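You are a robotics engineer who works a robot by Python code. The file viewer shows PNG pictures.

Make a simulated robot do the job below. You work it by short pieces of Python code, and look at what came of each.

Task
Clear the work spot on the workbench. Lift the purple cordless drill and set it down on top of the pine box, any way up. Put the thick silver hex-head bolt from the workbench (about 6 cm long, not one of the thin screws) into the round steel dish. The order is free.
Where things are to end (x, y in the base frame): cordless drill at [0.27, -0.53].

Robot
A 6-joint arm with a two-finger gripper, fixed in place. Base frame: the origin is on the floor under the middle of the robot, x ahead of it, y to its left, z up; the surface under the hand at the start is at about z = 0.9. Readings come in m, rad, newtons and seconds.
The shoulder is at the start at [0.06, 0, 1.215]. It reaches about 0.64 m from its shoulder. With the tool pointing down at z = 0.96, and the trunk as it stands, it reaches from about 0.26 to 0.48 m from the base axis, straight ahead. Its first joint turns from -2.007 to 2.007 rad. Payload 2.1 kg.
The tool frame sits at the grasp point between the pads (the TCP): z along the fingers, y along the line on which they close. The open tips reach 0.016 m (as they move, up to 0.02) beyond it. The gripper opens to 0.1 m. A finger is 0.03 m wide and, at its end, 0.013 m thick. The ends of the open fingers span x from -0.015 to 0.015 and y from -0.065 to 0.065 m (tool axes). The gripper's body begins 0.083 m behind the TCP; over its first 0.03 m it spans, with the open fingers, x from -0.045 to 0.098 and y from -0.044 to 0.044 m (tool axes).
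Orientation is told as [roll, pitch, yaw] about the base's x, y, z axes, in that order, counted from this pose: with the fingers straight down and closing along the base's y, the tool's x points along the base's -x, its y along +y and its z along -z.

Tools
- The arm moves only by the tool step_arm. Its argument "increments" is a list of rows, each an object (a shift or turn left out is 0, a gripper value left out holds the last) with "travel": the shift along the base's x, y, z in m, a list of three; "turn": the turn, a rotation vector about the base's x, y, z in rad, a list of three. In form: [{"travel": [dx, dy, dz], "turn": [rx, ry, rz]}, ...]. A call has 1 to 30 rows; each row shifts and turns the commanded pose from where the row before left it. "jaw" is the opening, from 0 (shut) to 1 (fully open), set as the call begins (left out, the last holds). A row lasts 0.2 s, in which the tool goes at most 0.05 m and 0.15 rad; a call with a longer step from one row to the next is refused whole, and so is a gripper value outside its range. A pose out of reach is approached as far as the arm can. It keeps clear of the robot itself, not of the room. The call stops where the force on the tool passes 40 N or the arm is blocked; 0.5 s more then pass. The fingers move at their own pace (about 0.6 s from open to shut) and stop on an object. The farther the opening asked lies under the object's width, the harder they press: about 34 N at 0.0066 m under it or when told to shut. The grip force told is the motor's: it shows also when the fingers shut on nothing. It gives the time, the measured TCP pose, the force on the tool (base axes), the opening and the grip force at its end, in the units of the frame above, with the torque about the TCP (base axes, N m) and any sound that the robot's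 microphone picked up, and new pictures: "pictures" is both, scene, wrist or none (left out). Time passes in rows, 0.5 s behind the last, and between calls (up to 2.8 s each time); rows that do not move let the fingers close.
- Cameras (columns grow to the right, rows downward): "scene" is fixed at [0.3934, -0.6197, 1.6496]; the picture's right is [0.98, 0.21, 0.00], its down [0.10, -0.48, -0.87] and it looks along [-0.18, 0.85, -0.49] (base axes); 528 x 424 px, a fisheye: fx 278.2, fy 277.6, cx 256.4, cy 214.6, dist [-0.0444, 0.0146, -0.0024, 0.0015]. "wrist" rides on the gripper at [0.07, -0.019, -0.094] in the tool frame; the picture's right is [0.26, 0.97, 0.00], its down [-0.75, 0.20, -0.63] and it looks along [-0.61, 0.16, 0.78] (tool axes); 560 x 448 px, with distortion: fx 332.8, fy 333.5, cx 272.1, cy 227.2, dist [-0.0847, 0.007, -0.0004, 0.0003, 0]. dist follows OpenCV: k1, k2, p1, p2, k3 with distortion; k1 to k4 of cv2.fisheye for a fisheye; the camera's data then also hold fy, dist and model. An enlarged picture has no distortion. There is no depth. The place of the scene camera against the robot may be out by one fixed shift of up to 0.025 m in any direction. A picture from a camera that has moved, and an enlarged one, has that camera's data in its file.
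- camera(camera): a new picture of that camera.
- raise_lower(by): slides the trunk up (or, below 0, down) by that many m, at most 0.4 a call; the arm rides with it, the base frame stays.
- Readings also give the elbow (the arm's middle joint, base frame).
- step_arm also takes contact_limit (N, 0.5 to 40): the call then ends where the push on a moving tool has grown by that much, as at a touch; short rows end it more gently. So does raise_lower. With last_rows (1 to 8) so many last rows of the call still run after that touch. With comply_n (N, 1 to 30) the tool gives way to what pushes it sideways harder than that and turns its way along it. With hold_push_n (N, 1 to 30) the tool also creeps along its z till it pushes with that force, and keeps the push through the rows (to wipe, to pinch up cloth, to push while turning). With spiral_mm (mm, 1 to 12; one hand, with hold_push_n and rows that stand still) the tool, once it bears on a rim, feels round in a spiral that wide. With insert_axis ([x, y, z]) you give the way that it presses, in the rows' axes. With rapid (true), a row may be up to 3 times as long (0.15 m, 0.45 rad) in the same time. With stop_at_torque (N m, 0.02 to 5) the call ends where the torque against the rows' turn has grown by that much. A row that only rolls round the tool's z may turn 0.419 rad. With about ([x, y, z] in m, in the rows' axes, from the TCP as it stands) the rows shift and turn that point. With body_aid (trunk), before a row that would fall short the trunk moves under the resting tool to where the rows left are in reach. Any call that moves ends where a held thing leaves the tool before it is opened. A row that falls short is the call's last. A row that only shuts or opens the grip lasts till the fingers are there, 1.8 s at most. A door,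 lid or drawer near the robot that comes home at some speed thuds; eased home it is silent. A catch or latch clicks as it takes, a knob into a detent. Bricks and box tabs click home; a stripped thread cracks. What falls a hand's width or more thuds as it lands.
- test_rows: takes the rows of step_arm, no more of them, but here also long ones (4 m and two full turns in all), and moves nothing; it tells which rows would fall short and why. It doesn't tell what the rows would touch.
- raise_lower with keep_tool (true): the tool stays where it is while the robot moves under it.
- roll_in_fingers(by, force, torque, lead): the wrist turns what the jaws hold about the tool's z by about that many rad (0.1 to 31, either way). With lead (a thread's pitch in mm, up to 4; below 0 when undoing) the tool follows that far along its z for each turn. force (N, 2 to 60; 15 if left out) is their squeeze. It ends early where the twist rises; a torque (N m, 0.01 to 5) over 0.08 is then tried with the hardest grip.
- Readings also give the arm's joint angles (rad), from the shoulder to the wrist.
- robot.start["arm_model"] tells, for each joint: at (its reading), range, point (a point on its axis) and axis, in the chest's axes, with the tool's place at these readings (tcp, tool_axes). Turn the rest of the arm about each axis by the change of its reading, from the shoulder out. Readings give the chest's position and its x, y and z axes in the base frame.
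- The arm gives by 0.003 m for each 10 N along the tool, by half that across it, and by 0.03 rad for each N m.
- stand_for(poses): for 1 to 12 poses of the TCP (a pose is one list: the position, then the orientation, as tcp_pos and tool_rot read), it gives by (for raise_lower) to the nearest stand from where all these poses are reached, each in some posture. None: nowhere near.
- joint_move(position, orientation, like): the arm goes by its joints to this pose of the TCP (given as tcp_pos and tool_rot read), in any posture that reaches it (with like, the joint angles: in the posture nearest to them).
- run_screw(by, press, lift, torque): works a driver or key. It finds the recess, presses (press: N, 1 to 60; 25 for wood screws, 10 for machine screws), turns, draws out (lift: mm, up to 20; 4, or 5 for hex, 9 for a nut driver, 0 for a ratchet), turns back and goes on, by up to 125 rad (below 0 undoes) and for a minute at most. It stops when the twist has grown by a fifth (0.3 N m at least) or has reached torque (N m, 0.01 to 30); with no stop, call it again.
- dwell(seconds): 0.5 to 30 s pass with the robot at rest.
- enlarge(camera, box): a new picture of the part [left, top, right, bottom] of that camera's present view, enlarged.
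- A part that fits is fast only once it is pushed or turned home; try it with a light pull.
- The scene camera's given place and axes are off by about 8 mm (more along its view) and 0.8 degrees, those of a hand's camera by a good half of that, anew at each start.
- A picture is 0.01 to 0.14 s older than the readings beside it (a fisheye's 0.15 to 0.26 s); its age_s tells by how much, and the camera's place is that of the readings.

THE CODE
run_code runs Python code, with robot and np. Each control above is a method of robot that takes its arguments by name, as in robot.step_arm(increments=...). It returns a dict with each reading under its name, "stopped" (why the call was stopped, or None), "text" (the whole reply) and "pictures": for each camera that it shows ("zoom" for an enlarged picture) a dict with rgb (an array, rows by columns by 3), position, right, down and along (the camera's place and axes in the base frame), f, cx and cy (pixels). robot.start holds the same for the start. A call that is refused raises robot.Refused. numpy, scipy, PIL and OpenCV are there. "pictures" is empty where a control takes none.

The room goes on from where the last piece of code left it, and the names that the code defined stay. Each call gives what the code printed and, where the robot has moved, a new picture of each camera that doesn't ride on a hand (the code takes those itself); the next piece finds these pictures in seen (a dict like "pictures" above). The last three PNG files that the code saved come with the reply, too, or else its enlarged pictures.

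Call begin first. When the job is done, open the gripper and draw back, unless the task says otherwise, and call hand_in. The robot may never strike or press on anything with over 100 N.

Request:
begin()

```text
The code runs in /workdir/runs/start0.
time_s: 0.0
tcp_pos: [0.2042, -0.2117, 1.2909]
tool_rot: [0.001, -0.001, -0.001]
wrist_force: [-1.1, -0.4, -0.7]
torque: [0.01, 0.02, 0.01]
width: 0.0999
grip_force: 0.1
joint angles: [0.974, 0.201, 0.0, 1.073, 0.0, 1.868, -0.974]
elbow: [0.1015, -0.0598, 1.423]
trunk travel left (down, up): [-0.85, 0.14]
chest position: [-0.0004, 0.0003, 1.2151]
chest axes: [[1.0, 0.0002, 0.0], [-0.0002, 1.0, 0.0], [0.0, 0.0, 1.0]]
at 0 s; pictures: scene
```

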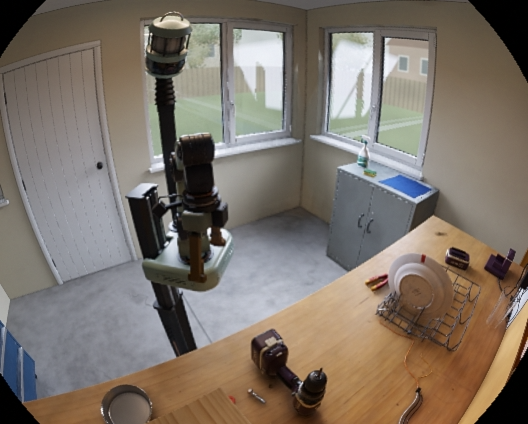

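```python
from PIL import Image
import json
print({k:(v if k!='pictures' else list(v)) for k,v in robot.start.items()})
r=robot.camera(camera='wrist')
print(r['text'])
p=r['pictures']['wrist']
print({k:v for k,v in p.items() if k!='rgb'})
Image.fromarray(p['rgb']).save('w0.png')
z=robot.enlarge(camera='scene',box=[80,300,350,424])
print(z['text'])
print({k:v for k,v in z['pictures']['zoom'].items() if k!='rgb'})
Image.fromarray(z['pictures']['zoom']['rgb']).save('z0.png')
```

```text
{'stopped': None, 'text': 'time_s: 0.0\ntcp_pos: [0.2042, -0.2117, 1.2909]\ntool_rot: [0.001, -0.001, -0.001]\nwrist_force: [-1.1, -0.4, -0.7]\ntorque: [0.01, 0.02, 0.01]\nwidth: 0.0999\ngrip_force: 0.1\njoint angles: [0.974, 0.201, 0.0, 1.073, 0.0, 1.868, -0.974]\nelbow: [0.1015, -0.0598, 1.423]\ntrunk travel left (down, up): [-0.85, 0.14]\nchest position: [-0.0004, 0.0003, 1.2151]\nchest axes: [[1.0, 0.0002, 0.0], [-0.0002, 1.0, 0.0], [0.0, 0.0, 1.0]]', 'time_s': 0.0, 'tcp_pos': [0.2042, -0.2117, 1.2909], 'tool_rot': [0.001, -0.001, -0.001], 'wrist_force': [-1.1, -0.4, -0.7], 'torque': [0.01, 0.02, 0.01], 'width': 0.0999, 'grip_force': 0.1, 'joint angles': [0.974, 0.201, 0.0, 1.073, 0.0, 1.868, -0.974], 'elbow': [0.1015, -0.0598, 1.423], 'trunk travel left (down, up)': [-0.85, 0.14], 'chest position': [-0.0004, 0.0003, 1.2151], 'chest axes': [[1.0, 0.0002, 0.0], [-0.0002, 1.0, 0.0], [0.0, 0.0, 1.0]], 'pictures': ['scene', 'wrist'], 'arm_model': {'at': [0.97372, 0.20001, 0.0, 1.07338, 0.0, 1.86803, -0.97389], 'range': [[-1.95477, 1.95477], [-0.31416, 2.70526], [0.0, 0.0], [0.03491, 2.56563], [-2.86234, 2.86234], [-2.00713, 2.00713], [-3.00197, 3.00197]], 'point': [[0.06, -0.0001, -0.1], [0.06, -0.0001, 0.0], [0.0673, -0.0108, 0.0643], [0.101, -0.0603, 0.2081], [0.1307, -0.104, 0.2557], [0.2044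, -0.2124, 0.2959], [0.2044, -0.2124, 0.2259]], 'axis': [[0.0, 0.0, -1.0], [0.827, 0.5622, 0.0], [0.0, 0.0, 0.0], [0.827, 0.5622, 0.0], [0.5376, -0.7907, 0.2929], [0.827, 0.5622, 0.0], [-0.0001, 0.0, -1.0]], 'slides': [False, False, False, False, False, False, False], 'tcp': [0.2044, -0.2124, 0.0759], 'tool_axes': [[-1.0, -0.0001, 0.0001], [-0.0001, 1.0, 0.0], [-0.0001, 0.0, -1.0]]}}
taken
{'position': array([ 0.1336, -0.2319,  1.3842]), 'right': array([-2.590e-01,  9.659e-01, -5.000e-04]), 'down': array([0.7503, 0.2014, 0.6296]), 'along': array([ 0.6082,  0.1627, -0.7769]), 'f': 332.8, 'cx': 272.1, 'cy': 227.2, 'fy': 333.5, 'dist': array([-0.0847,  0.007 , -0.0004,  0.0003,  0.    ]), 'model': 'radial', 'age_s': 0.032}
1.26 times; it has an f, cx and cy of its own
{'position': array([ 0.3934, -0.6197,  1.6496]), 'right': array([0.9773, 0.2118, 0.    ]), 'down': array([ 0.1037, -0.4784, -0.872 ]), 'along': array([-0.1846,  0.8522, -0.4895]), 'f': 351.6, 'cx': 365.8, 'cy': -10.5, 'age_s': 0.235}
at 0 s; pictures: w0.png, z0.png
```

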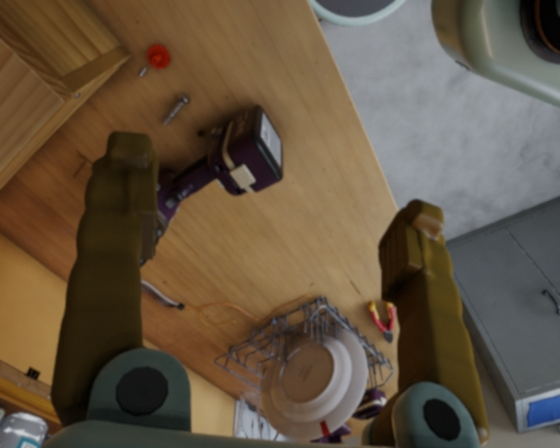

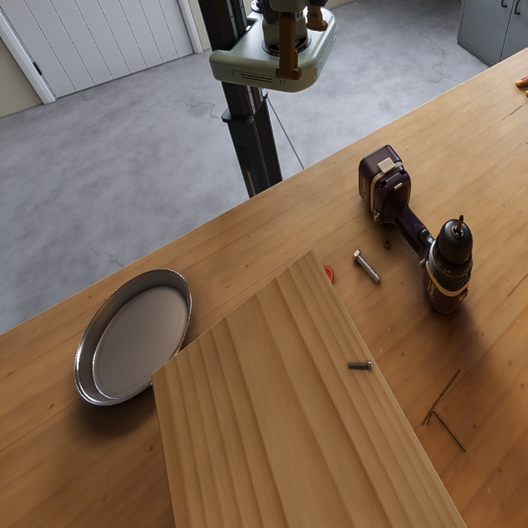

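```python
def meta(p): return {k:v for k,v in p.items() if k!='rgb'}
Z={}
for n,box in [('a',[230,320,340,424]),('b',[90,370,200,424]),('c',[0,250,528,424])]:
    z=robot.enlarge(camera='scene',box=box)
    print(z['text'],meta(z['pictures']['zoom']), z['pictures']['zoom']['rgb'].shape)
    Z[n]=z['pictures']['zoom']
    Image.fromarray(Z[n]['rgb']).resize((1056,1056),Image.LANCZOS).save(f'z{n}.png')
```

```text
3.08 times; it has an f, cx and cy of its own {'position': array([ 0.3934, -0.6197,  1.6496]), 'right': array([0.9773, 0.2118, 0.    ]), 'down': array([ 0.1037, -0.4784, -0.872 ]), 'along': array([-0.1846,  0.8522, -0.4895]), 'f': 856.0, 'cx': 142.4, 'cy': -345.4, 'age_s': 0.235} (528, 528, 3)
2.64 times; it has an f, cx and cy of its own {'position': array([ 0.3934, -0.6197,  1.6496]), 'right': array([0.9773, 0.2118, 0.    ]), 'down': array([ 0.1037, -0.4784, -0.872 ]), 'along': array([-0.1846,  0.8522, -0.4895]), 'f': 735.6, 'cx': 700.5, 'cy': -416.7, 'age_s': 0.235} (528, 528, 3)
0.44 times; it has an f, cx and cy of its own {'position': array([ 0.3934, -0.6197,  1.6496]), 'right': array([0.9773, 0.2118, 0.    ]), 'down': array([ 0.1037, -0.4784, -0.872 ]), 'along': array([-0.1846,  0.8522, -0.4895]), 'f': 123.1, 'cx': 263.8, 'cy': 263.8, 'age_s': 0.235} (528, 528, 3)
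at 0 s; pictures: za.png, zb.png, zc.png
```

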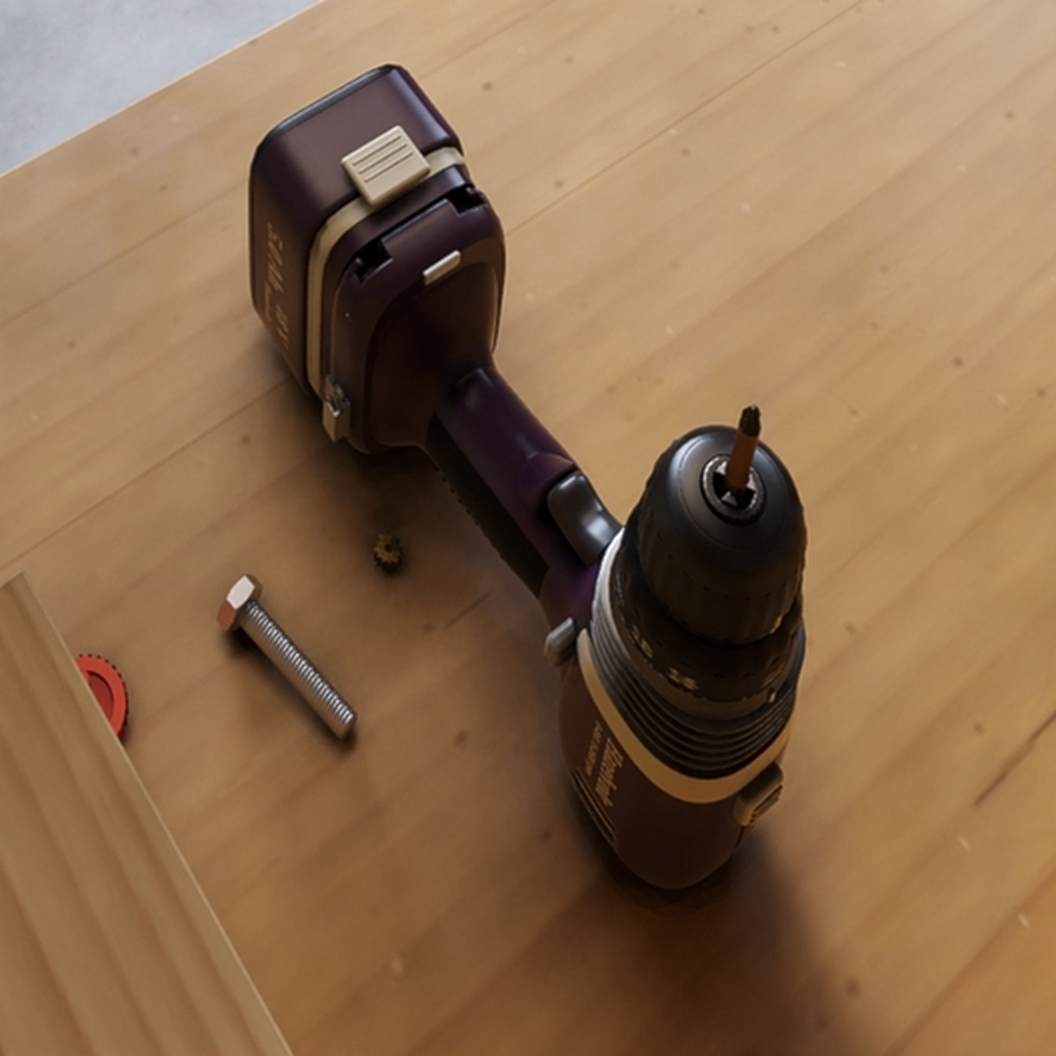

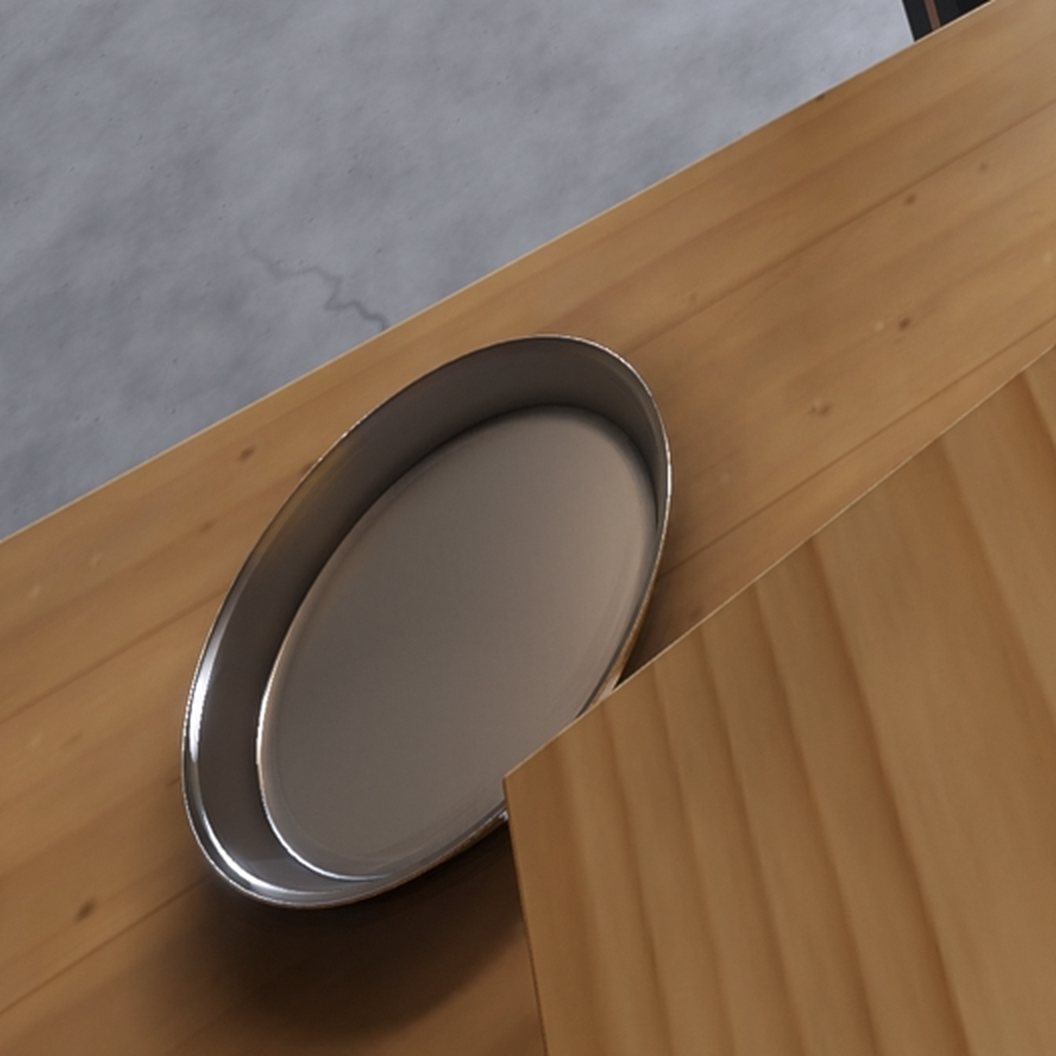

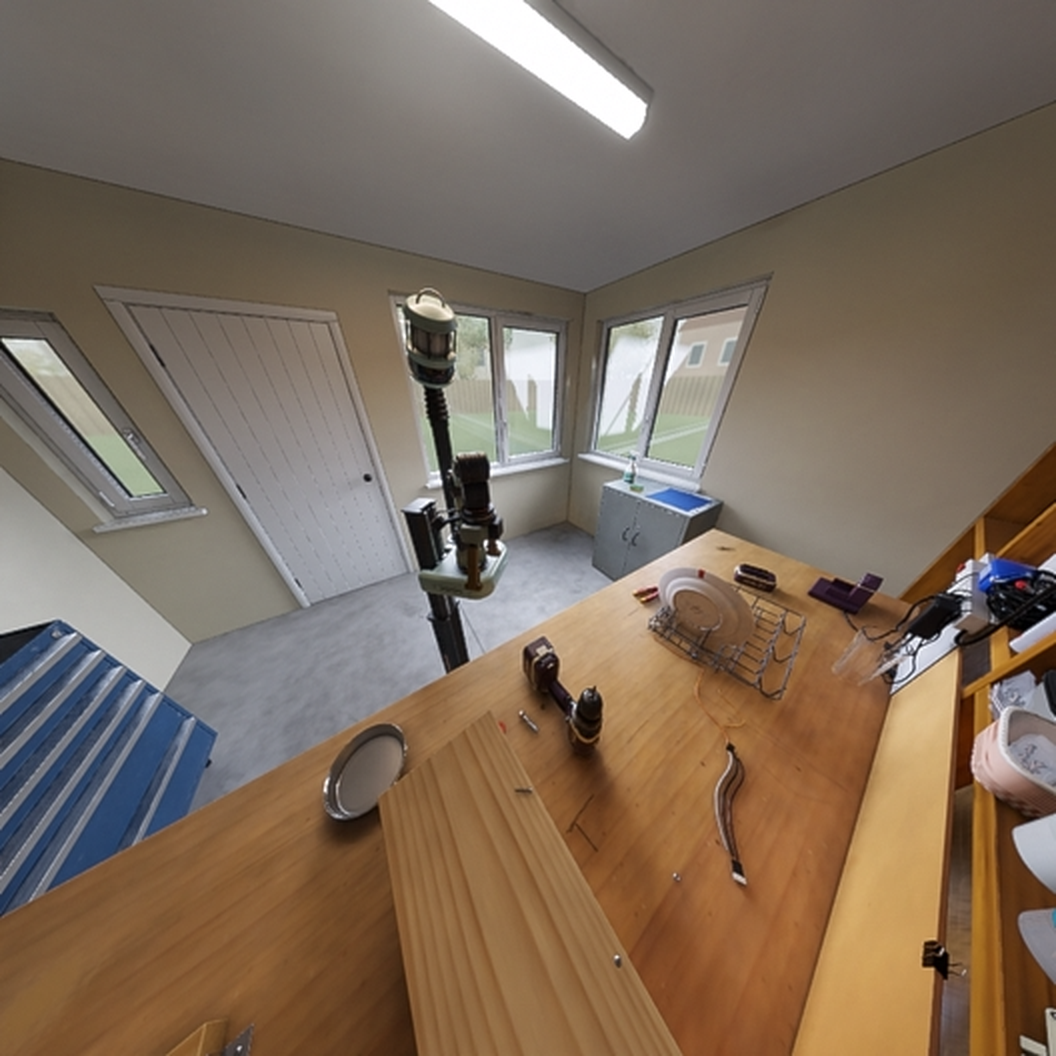

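```python
import cv2
from scipy.spatial.transform import Rotation as Rot
def ray(p,u,v):
    fx=p['f']; fy=p.get('fy',fx)
    if 'dist' in p and p.get('dist') is not None:
        K=np.array([[fx,0,p['cx']],[0,fy,p['cy']],[0,0,1.]])
        pt=np.array([[[u,v]]],float)
        if p['model']=='radial':
            x,y=cv2.undistortPointsIter(pt,K,np.array(p['dist'],float),None,None,(3,100,1e-9))[0,0]
        else:
            x,y=cv2.fisheye.undistortPoints(pt,K,np.array(p['dist'],float))[0,0]
    else:
        x=(u-p['cx'])/fx; y=(v-p['cy'])/fy
    d=np.array(p['along'])+x*np.array(p['right'])+y*np.array(p['down'])
    return np.array(p['position'],float), d/np.linalg.norm(d)
def onz(p,u,v,z):
    o,d=ray(p,u,v); return o+d*(z-o[2])/d[2]
def proj(p,X):
    X=np.atleast_2d(np.array(X,float))-p['position']
    c=np.stack([X@p['right'],X@p['down'],X@p['along']],1)
    fx=p['f']; fy=p.get('fy',fx)
    if 'dist' in p and p.get('dist') is not None:
        K=np.array([[fx,0,p['cx']],[0,fy,p['cy']],[0,0,1.]])
        if p['model']=='radial':
            return cv2.projectPoints(c,np.zeros(3),np.zeros(3),K,np.array(p['dist'],float))[0][:,0]
        return cv2.fisheye.projectPoints(c[None],np.zeros(3),np.zeros(3),K,np.array(p['dist'],float))[0][0]
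    return np.stack([p['cx']+fx*c[:,0]/c[:,2],p['cy']+fy*c[:,1]/c[:,2]],1)
def tri(*obs):
    A=np.zeros((3,3));b=np.zeros(3);rs=[]
    for p,u,v in obs:
        o,d=ray(p,u,v);M=np.eye(3)-np.outer(d,d);A+=M;b+=M@o;rs.append((o,M))
    X=np.linalg.solve(A,b)
    return X.round(4),[round(float(np.linalg.norm(M@(X-o))),4) for o,M in rs]
W0=p
def save(p,name,s=2):
    im=Image.fromarray(p['rgb']); im.resize((im.width*s,im.height*s),Image.LANCZOS).save(name)
print('bolt head',tri((W0,184,99),(Z['a'],240/2,600/2)))
print('bolt tip',tri((W0,166,122),(Z['a'],347/2,727/2)))
print('latch',tri((W0,242,177),(Z['a'],385/2,165/2)))
print('box corner',tri((W0,76,96),(Z['a'],22/2,572/2)))
print('box corner',tri((W0,130,57),(Z['a'],22/2,572/2)))
print('dish',onz(Z['b'],460/2,640/2,0.9))
for n,box in [('wa',[0,0,300,300])]:
    z=robot.enlarge(camera='wrist',box=box)
    Z[n]=z['pictures']['zoom']; print(meta(Z[n]))
    save(Z[n],'wa.png')
```

```text
bolt head (array([ 0.3087, -0.3114,  0.9202]), [0.0011, 0.0011])
bolt tip (array([ 0.3541, -0.3363,  0.9076]), [0.0008, 0.0008])
latch (array([ 0.3414, -0.2116,  1.0404]), [0.0039, 0.0039])
box corner (array([ 0.2658, -0.3841,  1.0815]), [0.0024, 0.0024])
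box corner (array([ 0.2454, -0.3569,  1.0086]), [0.0023, 0.0023])
dish [ 0.00515827 -0.48900201  0.9       ]
{'position': array([ 0.1336, -0.2319,  1.3842]), 'right': array([-2.590e-01,  9.659e-01, -5.000e-04]), 'down': array([0.7503, 0.2014, 0.6296]), 'along': array([ 0.6082,  0.1627, -0.7769]), 'f': 447.5, 'cx': 441.9, 'cy': 340.6, 'age_s': 0.032}
at 0 s; pictures: wa.png
```

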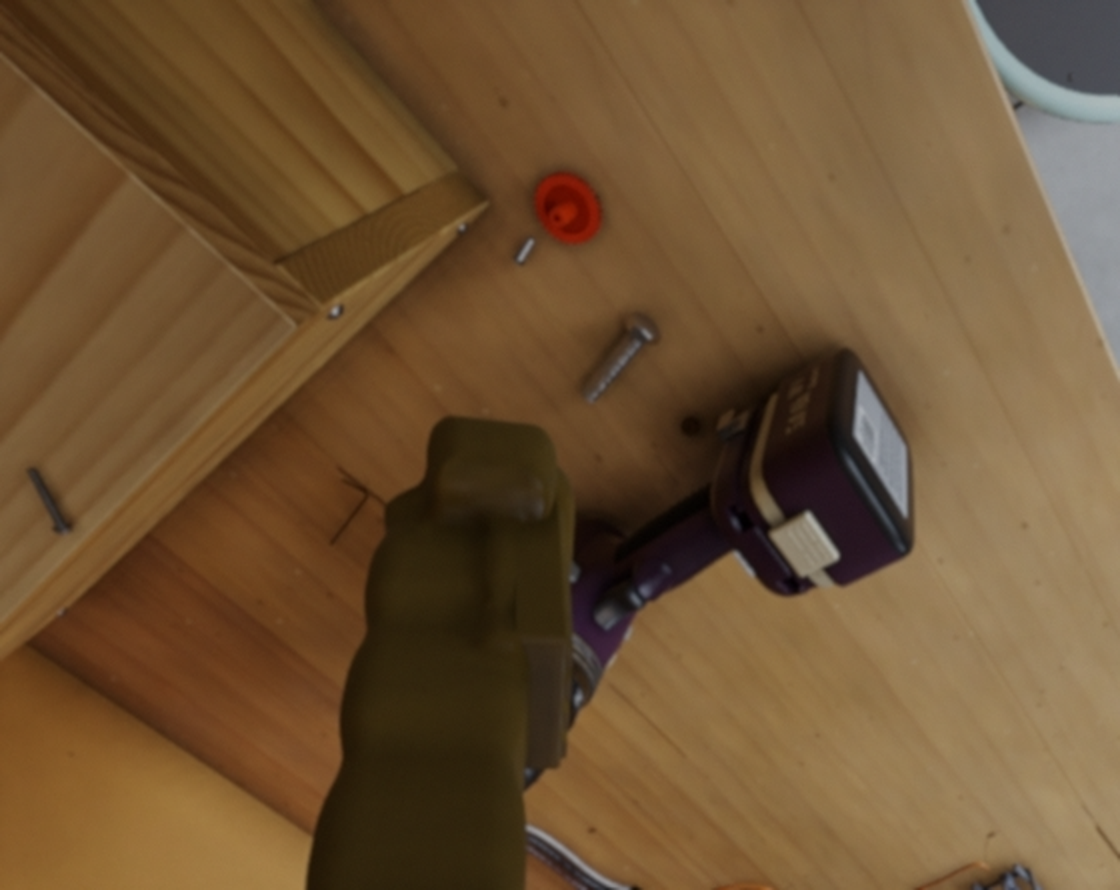

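```python
R0=np.diag([-1.,1,-1])
def Rof(rpy): return Rot.from_euler('xyz',rpy).as_matrix()@R0
def rpyof(R): return Rot.from_matrix(R@R0).as_euler('xyz')
S={'pos':np.array(robot.start['tcp_pos']),'R':Rof(robot.start['tool_rot'])}
last=robot.start
def upd(r):
    global last
    last=r
    S['pos']=np.array(r['tcp_pos']);S['R']=Rof(r['tool_rot'])
def rows_to(pos,R=None,step=0.03,astep=0.1,frm=None):
    p0,Ra=(S['pos'],S['R']) if frm is None else frm
    d=np.array(pos,float)-p0
    rv=np.zeros(3) if R is None else Rot.from_matrix(R@Ra.T).as_rotvec()
    n=int(max(1,np.ceil(np.linalg.norm(d)/step),np.ceil(np.linalg.norm(rv)/astep)))
    return [{'travel':(d/n).tolist(),'turn':(rv/n).tolist()} for _ in range(n)]
def brief(r):
    print({k:r.get(k) for k in ['time_s','stopped','tcp_pos','tool_rot','wrist_force','torque','width','grip_force','joint angles','elbow','chest position']})
    ex=[l for l in r['text'].split('\n') if not any(l.startswith(k) for k in ['time_s','tcp_pos','tool_rot','wrist_force','torque','width','grip_force','joint angles','elbow','trunk travel','chest '])]
    if ex: print('  >>',ex)
def go(pos,R=None,step=0.03,astep=0.1,**kw):
    rows=rows_to(pos,R,step,astep)
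    for i in range(0,len(rows),30):
        r=robot.step_arm(increments=rows[i:i+30],**kw); upd(r)
        if r['stopped']: break
    brief(r); return r
def test(pos,R=None):
    print(robot.test_rows(increments=rows_to(pos,R,0.05,0.15)[:30])['text'])
def wpic(): return robot.camera(camera='wrist')['pictures']['wrist']
def zoom(cam,box): return robot.enlarge(camera=cam,box=box)['pictures']['zoom']
test([0.28,-0.30,1.29],Rof([0,0,0]))
go([0.28,-0.30,1.29],Rof([0,0,0]))
W1=wpic(); save(W1,'w1.png')
```

```text
would fall short: row 2, 3 (row 2: joint 5 at its end (1 is at the shoulder); short by 0.039 m and 0.0 rad; the last pose is in reach with the trunk moved by 0.1 m; with body_aid the robot looks for a place from which the rows are in reach)
{'time_s': 1.5, 'stopped': None, 'tcp_pos': [0.2327, -0.243, 1.2879], 'tool_rot': [0.001, -0.001, -0.001], 'wrist_force': [0.1, -0.3, -0.6], 'torque': [0.01, -0.01, -0.01], 'width': 0.0999, 'grip_force': 0.1, 'joint angles': [0.953, 0.496, 0.0, 0.621, 0.0, 2.025, -0.953], 'elbow': [0.1382, -0.1072, 1.3932], 'chest position': [-0.0005, 0.0003, 1.2151]}
  >> ['out of reach, approached as far as the arm can: row 2 (row 2: joint 5 at its end (1 is at the shoulder); short by 0.017 m and 0.0 rad)', "joints allow a turn about the tool's z of: [3.84, -1.92]"]
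at 1 s; pictures: scene, w1.png
```

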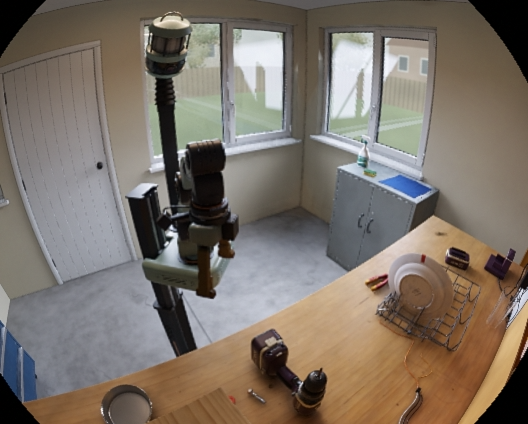

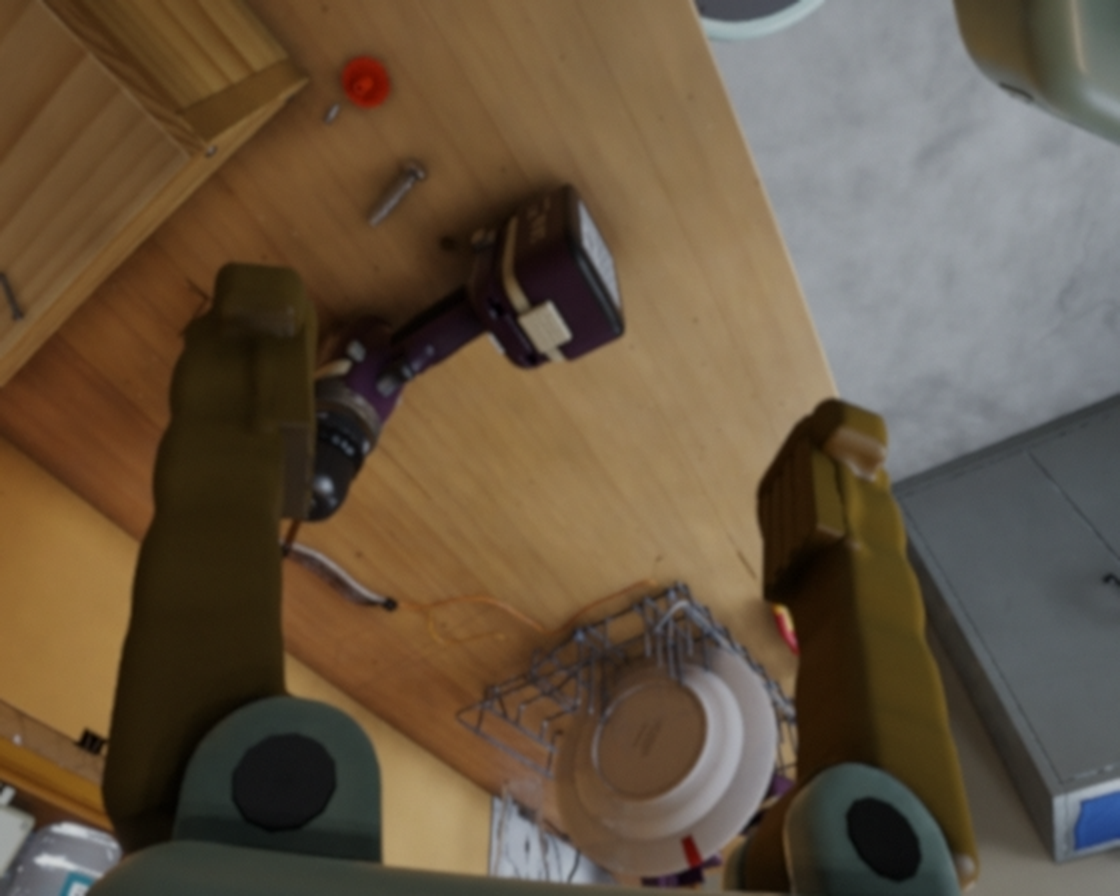

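```python
from scipy.optimize import least_squares
AM=robot.start['arm_model']
def fk(q,chz=1.2151,full=False):
    Rm=np.eye(3);t=np.zeros(3);pts=[]
    for i in range(7):
        ax=np.array(AM['axis'][i]);P=np.array(AM['point'][i])
        pts.append(Rm@P+t+[0,0,chz])
        if np.linalg.norm(ax)<0.5: continue
        Ri=Rot.from_rotvec(ax/np.linalg.norm(ax)*(q[i]-AM['at'][i])).as_matrix()
        t=Rm@(P-Ri@P)+t; Rm=Rm@Ri
    pos=Rm@np.array(AM['tcp'])+t+[0,0,chz]
    Rt=Rm@np.array(AM['tool_axes']).T
    return (pos,Rt,pts) if full else (pos,Rt)
print(fk(last['joint angles']),last['tcp_pos'])
LO=np.array([a[0] for a in AM['range']]);HI=np.array([a[1] for a in AM['range']])
IDX=[0,1,3,4,5,6]
def ik(pos,R,chz=1.2151,q0=None):
    q0=np.array(last['joint angles'] if q0 is None else q0,float)
    def f(x):
        q=np.zeros(7);q[IDX]=x;p_,R_=fk(q,chz)
        return np.r_[p_-pos,0.2*Rot.from_matrix(R_@R.T).as_rotvec()]
    s=least_squares(f,np.clip(q0[IDX],LO[IDX]+1e-3,HI[IDX]-1e-3),bounds=(LO[IDX],HI[IDX]))
    q=np.zeros(7);q[IDX]=s.x
    return q.round(3),round(float(np.linalg.norm(s.fun)),4)
C=Z['c']
for n,(u,v) in dict(c1=(490,711),c2=(379,797),e1=(681,1055),e2=(412,1055),screw=(523,791),scr2=(617,960)).items():
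    print(n,onz(C,u/2,v/2,1.08).round(3))
print('target',proj(C,[0.27,-0.53,1.08])*2)
print('tip',tri((W1,287/2,552/2),(Z['a'],751/2,408/2)))
print('latch',tri((W1,545/2,327/2),(Z['a'],385/2,165/2)))
print('latch',tri((W1,545/2,327/2),(W0,242,177)))
print('corner',tri((W1,190/2,157/2),(Z['a'],22/2,572/2),(Z['wa'],296/2,326/2)))
for n,(u,v) in dict(e1=(0,915),e2=(447,672),e3=(714,530),b1=(895,692),b2=(797,1055),b3=(910,602)).items():
    print(n,onz(C,u/2,v/2,0.9).round(3))
```

```text
(array([ 0.2327965 , -0.24318089,  1.28827973]), array([[-9.99999913e-01,  7.00786080e-05, -4.35922725e-04],
       [ 6.98734098e-05,  9.99999892e-01,  4.70729854e-04],
       [ 4.35955666e-04,  4.70689348e-04, -9.99999799e-01]])) [0.2327, -0.243, 1.2879]
c1 [ 0.265 -0.388  1.08 ]
c2 [ 0.133 -0.54   1.08 ]
e1 [ 0.55 -0.63  1.08]
e2 [ 0.292 -0.685  1.08 ]
screw [ 0.357 -0.485  1.08 ]
scr2 [ 0.493 -0.595  1.08 ]
target [[461.43258239 814.79041367]]
tip (array([ 0.4637, -0.3276,  1.135 ]), [0.0037, 0.0037])
latch (array([ 0.3417, -0.2119,  1.0413]), [0.0035, 0.0035])
latch (array([ 0.3425, -0.2137,  1.0334]), [0.0004, 0.0004])
corner (array([ 0.2691, -0.389 ,  1.0938]), [0.002, 0.0029, 0.0011])
e1 [-0.459 -0.762  0.9  ]
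e2 [ 0.061 -0.244  0.9  ]
e3 [1.231 0.897 0.9  ]
b1 [ 1.333 -0.026  0.9  ]
b2 [ 0.745 -0.601  0.9  ]
b3 [1.752 0.412 0.9  ]
at 1 s; pictures: none, as the robot has not moved
```

```python
for n,(u,v) in dict(rack1=(648,627),rack2=(780,700),rack3=(700,665),pliers=(645,595),cable1=(730,745),cable2=(740,880),wire=(698,690)).items():
    print(n,onz(C,u/2,v/2,0.9).round(3))
G=zoom('scene',[120,130,290,310]); save(G,'g.png')
G2=zoom('scene',[180,200,260,305]); save(G2,'g2.png')
print(meta(G),meta(G2))
```

```text
rack1 [0.692 0.06  0.9  ]
rack2 [ 1.    -0.119  0.9  ]
rack3 [ 0.822 -0.056  0.9  ]
pliers [0.712 0.227 0.9  ]
cable1 [ 0.816 -0.26   0.9  ]
cable2 [ 0.742 -0.469  0.9  ]
wire [ 0.788 -0.139  0.9  ]
{'position': array([ 0.3934, -0.6197,  1.6496]), 'right': array([0.9773, 0.2118, 0.    ]), 'down': array([ 0.1037, -0.4784, -0.872 ]), 'along': array([-0.1846,  0.8522, -0.4895]), 'f': 705.2, 'cx': 419.8, 'cy': 246.4, 'age_s': 0.229} {'position': array([ 0.3934, -0.6197,  1.6496]), 'right': array([0.9773, 0.2118, 0.    ]), 'down': array([ 0.1037, -0.4784, -0.872 ]), 'along': array([-0.1846,  0.8522, -0.4895]), 'f': 1307.6, 'cx': 447.9, 'cy': 70.6, 'age_s': 0.229}
at 1 s; pictures: g.png, g2.png
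```

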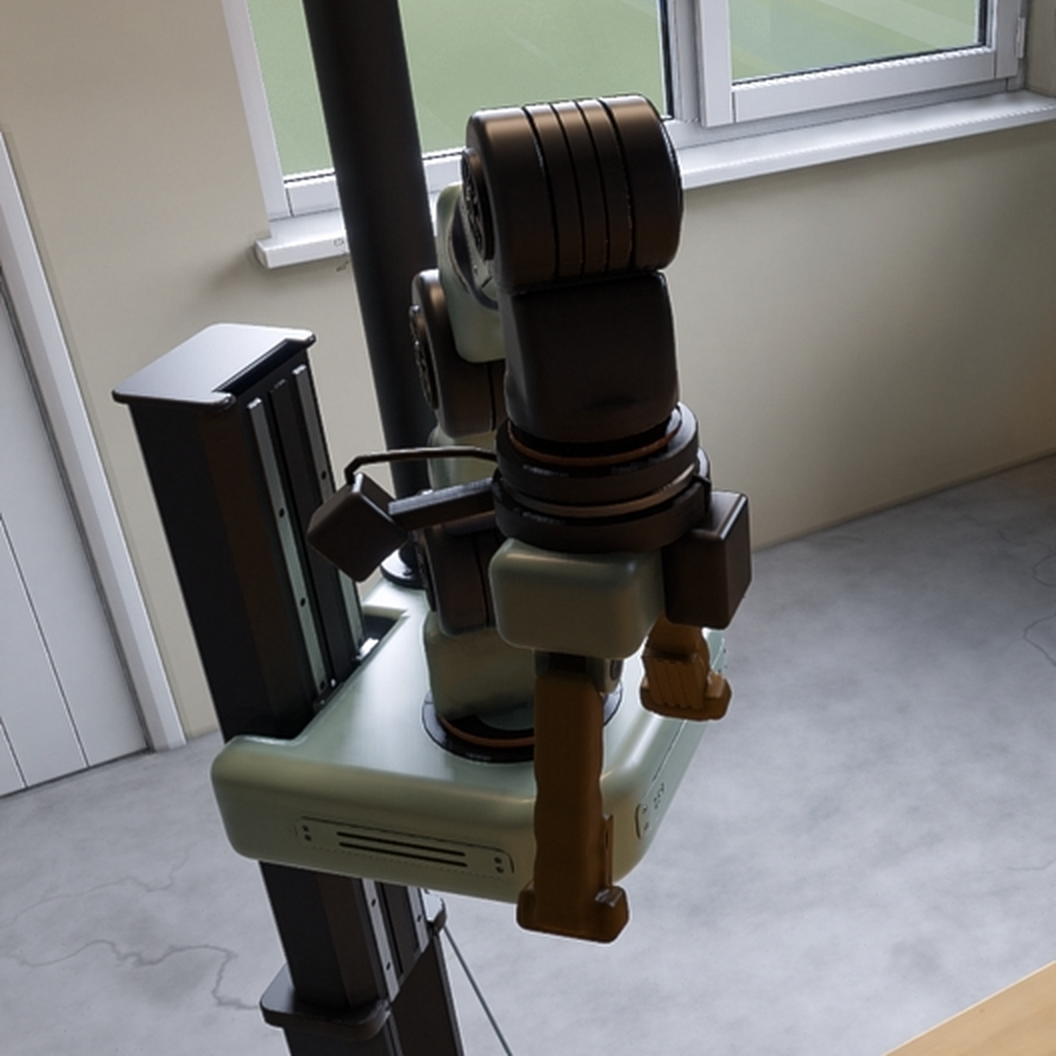

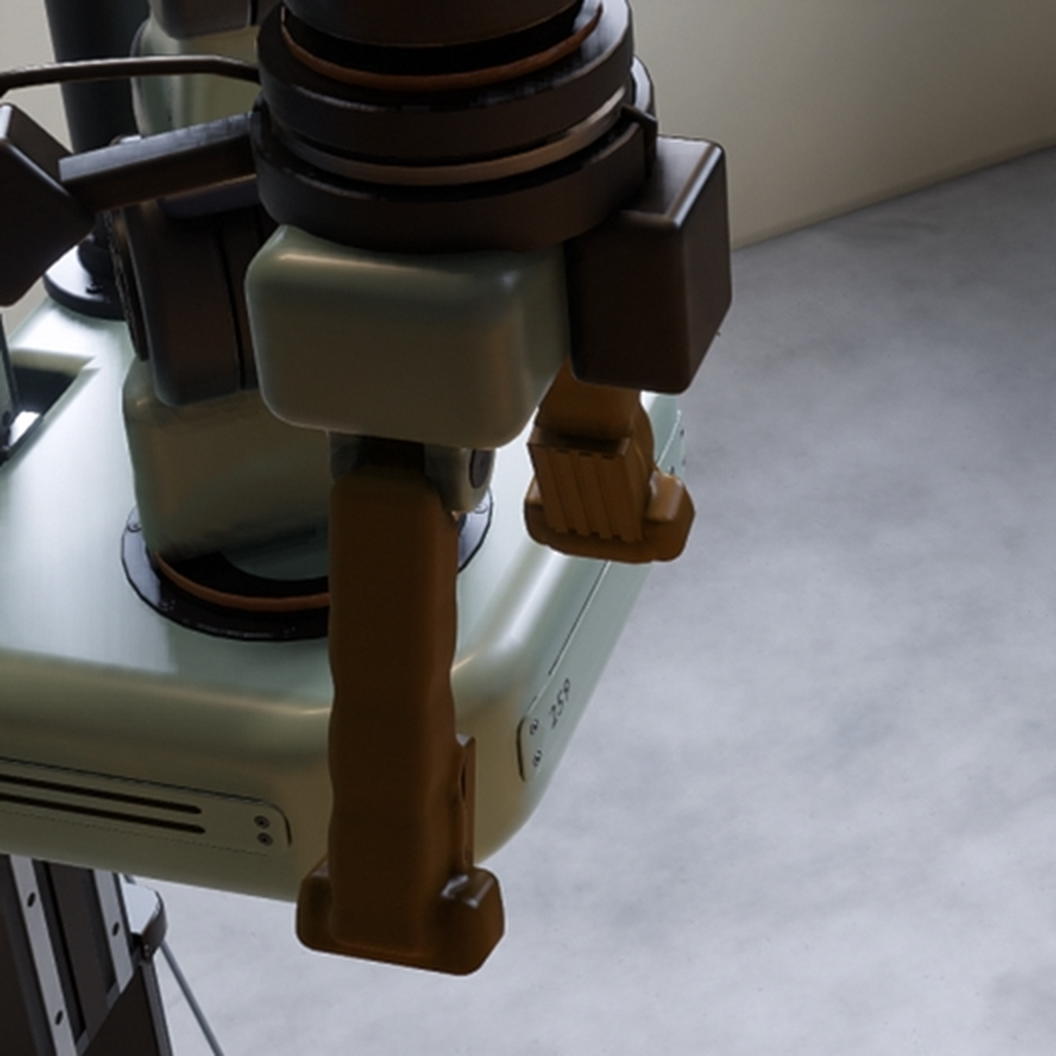

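```python
def Rt(az,tilt,spin=0):
    """tool leaning outward (fingers toward azimuth az) by tilt; spin 0: camera on the inner/under side. degrees"""
    return Rot.from_euler('z',az,degrees=True).as_matrix()@Rot.from_euler('y',-tilt,degrees=True).as_matrix()@Rot.from_euler('z',spin,degrees=True).as_matrix()@R0
CAMP=np.array([0.07,-0.019,-0.094]);CAMA=np.array([-0.61,0.16,0.78])
for pos,R in [([0.44,-0.15,1.17],Rt(-20,10,-115)),([0.46,-0.12,1.12],Rt(-20,10,-115)),([0.36,-0.26,1.23],Rt(-42,0,0)),([0.40,-0.28,1.23],Rt(-42,10,-100))]:
    print(pos,'cam',(pos+R@CAMP).round(3),(R@CAMA).round(2),ik(np.array(pos),R,1.335))
r=robot.raise_lower(by=0.12);upd(r);brief(r)
```

```text
[0.44, -0.15, 1.17] cam [ 0.461 -0.081  1.265] [-0.19 -0.59 -0.79] (array([0.379, 0.824, 0.   , 1.27 , 0.007, 0.873, 1.974]), 0.0)
[0.46, -0.12, 1.12] cam [ 0.481 -0.051  1.215] [-0.19 -0.59 -0.79] (array([ 0.286,  0.985,  0.   ,  1.213, -0.016,  0.769,  2.081]), 0.0)
[0.36, -0.26, 1.23] cam [ 0.295 -0.227  1.324] [ 0.56 -0.29 -0.78] (array([0.714, 0.932, 0.   , 0.742, 0.   , 1.467, 0.019]), 0.0)
[0.4, -0.28, 1.23] cam [ 0.431 -0.211  1.321] [-0.28 -0.59 -0.76] (array([ 0.685,  0.991,  0.   ,  0.645, -0.009,  1.332,  1.795]), 0.0)
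{'time_s': 3.4, 'stopped': None, 'tcp_pos': [0.2318, -0.243, 1.4072], 'tool_rot': [0.001, -0.001, -0.001], 'wrist_force': [0.6, 0.3, 0.5], 'torque': [0.0, 0.0, -0.01], 'width': 0.0999, 'grip_force': 0.1, 'joint angles': [0.953, 0.49, 0.0, 0.634, 0.0, 2.018, -0.953], 'elbow': [0.1346, -0.1034, 1.5134], 'chest position': [-0.0006, -0.0001, 1.3351]}
at 3 s; pictures: scene
```

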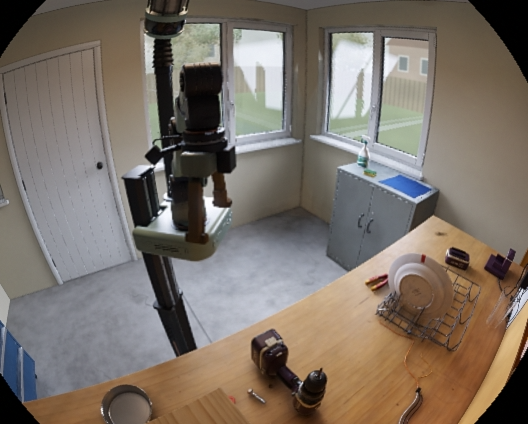

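```python
go([0.24,-0.22,1.30],Rt(-42,0,0))
go([0.37,-0.26,1.23],Rt(-55,0,0))
W2=wpic(); save(W2,'w2.png'); print(meta(W2))
```

```text
{'time_s': 5.4, 'stopped': None, 'tcp_pos': [0.2403, -0.2188, 1.3016], 'tool_rot': [-0.007, -0.001, -0.729], 'wrist_force': [-1.0, 0.7, 0.2], 'torque': [-0.01, 0.03, 0.03], 'width': 0.0999, 'grip_force': 0.0, 'joint angles': [0.876, 0.236, 0.0, 1.574, -0.005, 1.332, -0.145], 'elbow': [0.1117, -0.0603, 1.5438], 'chest position': [-0.0009, 0.0001, 1.3351]}
  >> ["joints allow a turn about the tool's z of: [3.142, -2.793]"]
{'time_s': 7.2, 'stopped': None, 'tcp_pos': [0.3727, -0.2623, 1.2292], 'tool_rot': [0.004, 0.003, -0.967], 'wrist_force': [0.1, 0.3, 0.8], 'torque': [-0.02, 0.04, -0.01], 'width': 0.0999, 'grip_force': 0.1, 'joint angles': [0.7, 1.108, 0.0, 0.393, 0.007, 1.642, 0.267], 'elbow': [0.2207, -0.1337, 1.4048], 'chest position': [-0.0002, -0.0003, 1.3351]}
  >> ["joints allow a turn about the tool's z of: [2.618, -3.142]"]
{'position': array([ 0.3159, -0.2148,  1.3242]), 'right': array([0.649 , 0.7608, 0.0056]), 'down': array([ 0.5894, -0.5075,  0.6286]), 'along': array([ 0.481 , -0.4046, -0.7777]), 'f': 332.8, 'cx': 272.1, 'cy': 227.2, 'fy': 333.5, 'dist': array([-0.0847,  0.007 , -0.0004,  0.0003,  0.    ]), 'model': 'radial', 'age_s': 0.033}
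at 7 s; pictures: scene, w2.png
```

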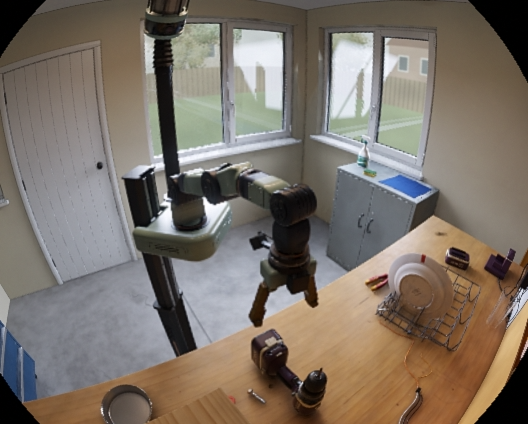

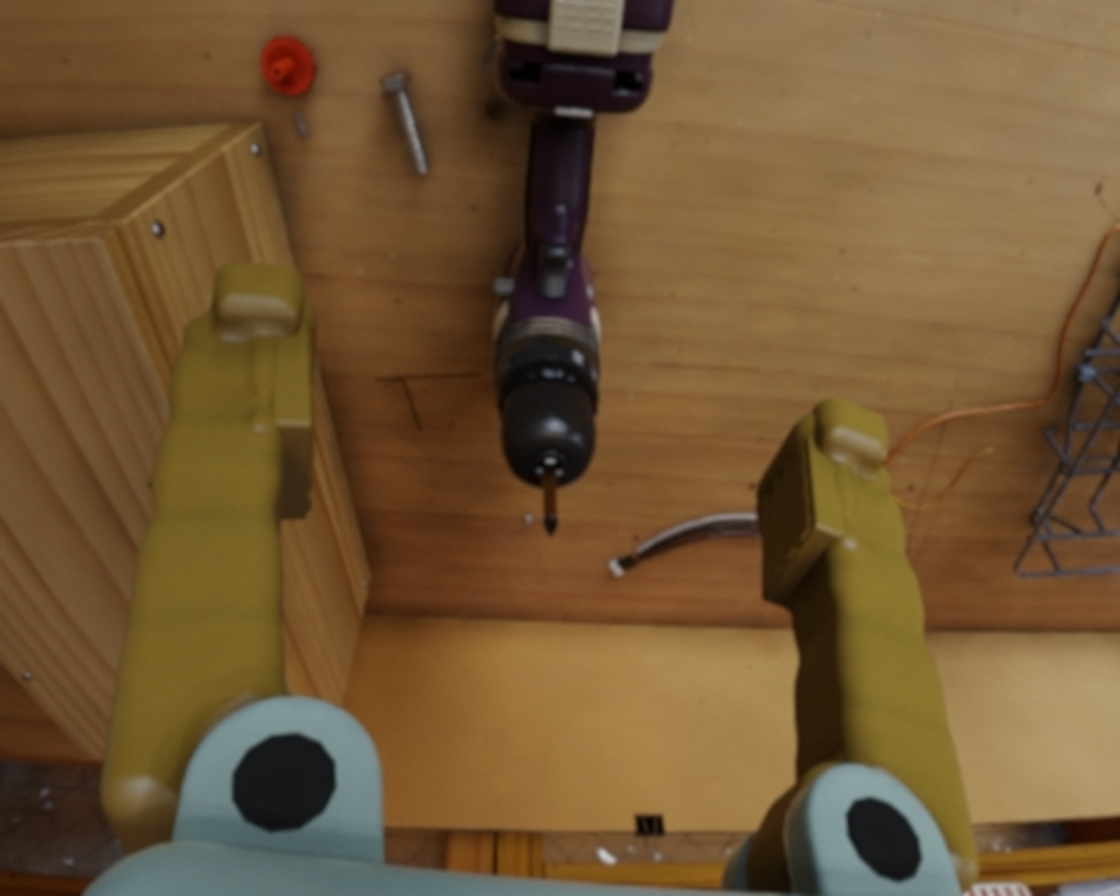

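```python
go([0.43,-0.17,1.23],Rt(-20,10,-125))
W3=wpic(); save(W3,'w3.png'); print(meta(W3))
# lower, looking flatter at the drill's side
Rs=Rot.from_rotvec(np.radians(-25)*np.array([np.cos(np.radians(-42)),np.sin(np.radians(-42)),0])).as_matrix()@Rt(-42,20,-100)
for pos in ([0.49,-0.17,1.08],[0.47,-0.17,1.1],[0.47,-0.19,1.1]):
    print((pos+Rs@CAMP).round(3),(Rs@CAMA).round(2),Rs[:,2].round(2),ik(np.array(pos),Rs,1.335))
```

```text
{'time_s': 10.8, 'stopped': None, 'tcp_pos': [0.4283, -0.1681, 1.2298], 'tool_rot': [0.143, 0.092, -2.527], 'wrist_force': [-0.6, 0.3, 0.2], 'torque': [0.01, 0.0, -0.02], 'width': 0.0999, 'grip_force': 0.0, 'joint angles': [0.433, 0.721, 0.0, 1.161, 0.009, 1.089, 2.096], 'elbow': [0.2115, -0.0704, 1.4804], 'chest position': [-0.0013, 0.0011, 1.3333]}
  >> ["joints allow a turn about the tool's z of: [0.873, -5.061]"]
{'position': array([ 0.4599, -0.1065,  1.3256]), 'right': array([ 0.7519, -0.6394,  0.1608]), 'down': array([-0.5959, -0.5548,  0.5806]), 'along': array([-0.282 , -0.5324, -0.7981]), 'f': 332.8, 'cx': 272.1, 'cy': 227.2, 'fy': 333.5, 'dist': array([-0.0847,  0.007 , -0.0004,  0.0003,  0.    ]), 'model': 'radial', 'age_s': 0.043}
[ 0.53  -0.069  1.127] [-0.35 -0.86 -0.38] [-0.01 -0.52 -0.85] (array([ 0.128,  1.592,  0.   ,  0.285, -0.584,  1.214,  2.455]), 0.0115)
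[ 0.51  -0.069  1.147] [-0.35 -0.86 -0.38] [-0.01 -0.52 -0.85] (array([ 0.132,  1.394,  0.   ,  0.605, -0.606,  1.153,  2.524]), 0.0)
[ 0.51  -0.089  1.147] [-0.35 -0.86 -0.38] [-0.01 -0.52 -0.85] (array([ 0.179,  1.446,  0.   ,  0.495, -0.595,  1.176,  2.449]), 0.0)
at 11 s; pictures: scene, w3.png
```

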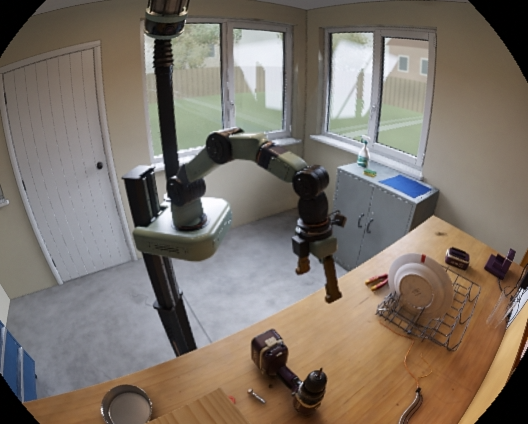

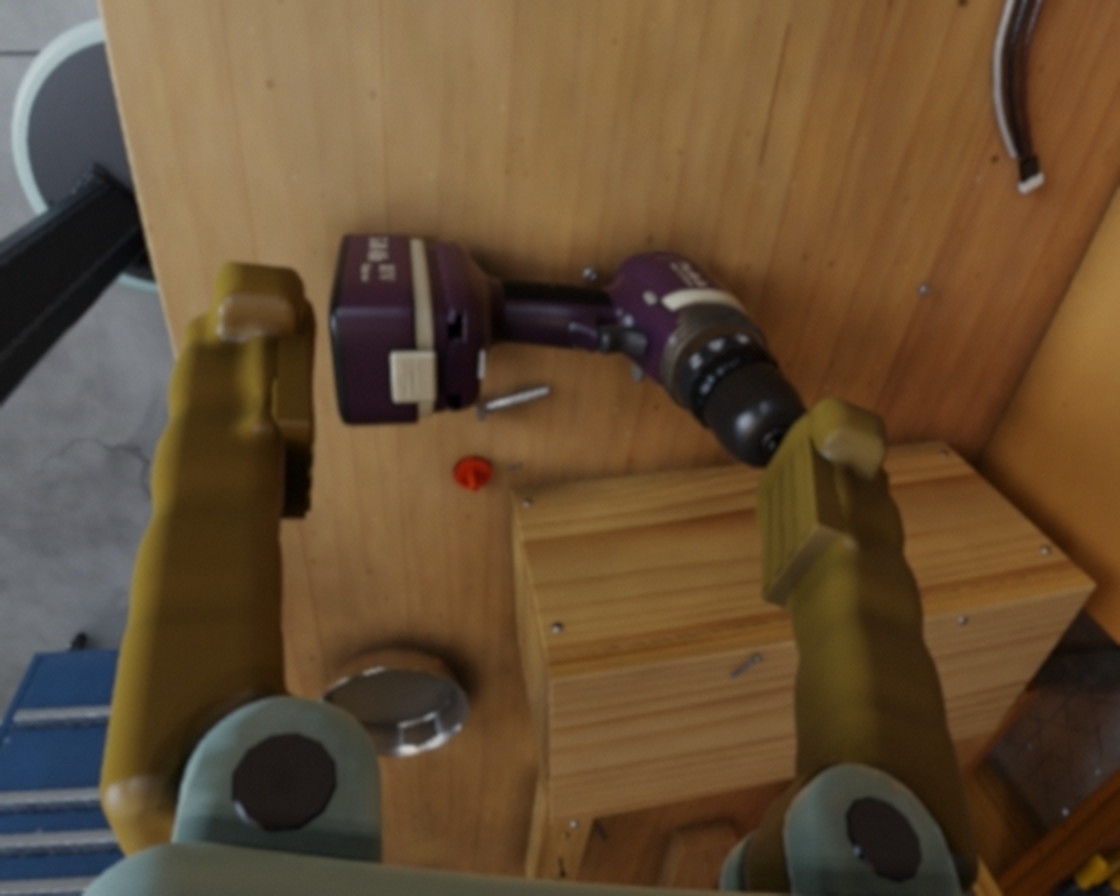

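```python
r=robot.raise_lower(by=-0.12,keep_tool=True);upd(r);brief(r)
for pos in ([0.48,-0.12,1.0],[0.47,-0.13,1.0]):
    print((pos+Rs@CAMP).round(3),(Rs@CAMA).round(2),Rs[:,2].round(2),ik(np.array(pos),Rs,1.215))
test([0.47,-0.12,1.15],Rs)
go([0.47,-0.12,1.15],Rs)
go([0.47,-0.12,1.0],Rs)
W4=wpic(); save(W4,'w4.png'); print(meta(W4))
```

```text
{'time_s': 12.6, 'stopped': None, 'tcp_pos': [0.4287, -0.1679, 1.2302], 'tool_rot': [0.144, 0.094, -2.524], 'wrist_force': [0.3, 0.0, -0.1], 'torque': [-0.01, 0.0, 0.04], 'width': 0.0999, 'grip_force': 0.1, 'joint angles': [0.433, 0.78, 0.0, 0.604, 0.01, 1.587, 2.098], 'elbow': [0.2169, -0.0715, 1.384], 'chest position': [0.0003, 0.0006, 1.2468]}
  >> ['out of reach, approached as far as the arm can: row 1']
[ 0.52  -0.019  1.047] [-0.35 -0.86 -0.38] [-0.01 -0.52 -0.85] (array([ 0.011,  1.44 ,  0.   ,  0.407, -0.568,  1.341,  2.535]), 0.0)
[ 0.51  -0.029  1.047] [-0.35 -0.86 -0.38] [-0.01 -0.52 -0.85] (array([ 0.036,  1.286,  0.   ,  0.732, -0.601,  1.186,  2.614]), 0.0)
every row is in reach
{'time_s': 14.8, 'stopped': None, 'tcp_pos': [0.4717, -0.1211, 1.1488], 'tool_rot': [0.416, -0.366, -2.474], 'wrist_force': [-0.1, -0.6, 0.2], 'torque': [0.02, 0.0, 0.0], 'width': 0.0999, 'grip_force': 0.0, 'joint angles': [0.017, 1.175, 0.0, 0.356, -0.546, 1.604, 2.358], 'elbow': [0.2724, -0.004, 1.2991], 'chest position': [-0.0002, 0.0005, 1.2426]}
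  >> ["joints allow a turn about the tool's z of: [0.698, -5.236]"]
{'time_s': 16.3, 'stopped': None, 'tcp_pos': [0.4725, -0.1193, 1.0005], 'tool_rot': [0.415, -0.376, -2.481], 'wrist_force': [0.1, -1.0, 0.2], 'torque': [-0.03, 0.01, -0.02], 'width': 0.0999, 'grip_force': 0.1, 'joint angles': [0.009, 1.407, 0.0, 0.632, -0.602, 1.187, 2.646], 'elbow': [0.2814, -0.001, 1.2515], 'chest position': [0.0004, 0.0009, 1.2455]}
  >> ["joints allow a turn about the tool's z of: [0.349, -5.585]"]
{'position': array([ 0.5106, -0.0177,  1.0472]), 'right': array([ 0.8446, -0.4628,  0.2694]), 'down': array([-0.406 , -0.2254,  0.8856]), 'along': array([-0.3492, -0.8573, -0.3782]), 'f': 332.8, 'cx': 272.1, 'cy': 227.2, 'fy': 333.5, 'dist': array([-0.0847,  0.007 , -0.0004,  0.0003,  0.    ]), 'model': 'radial', 'age_s': 0.027}
at 16 s; pictures: scene, w4.png
```

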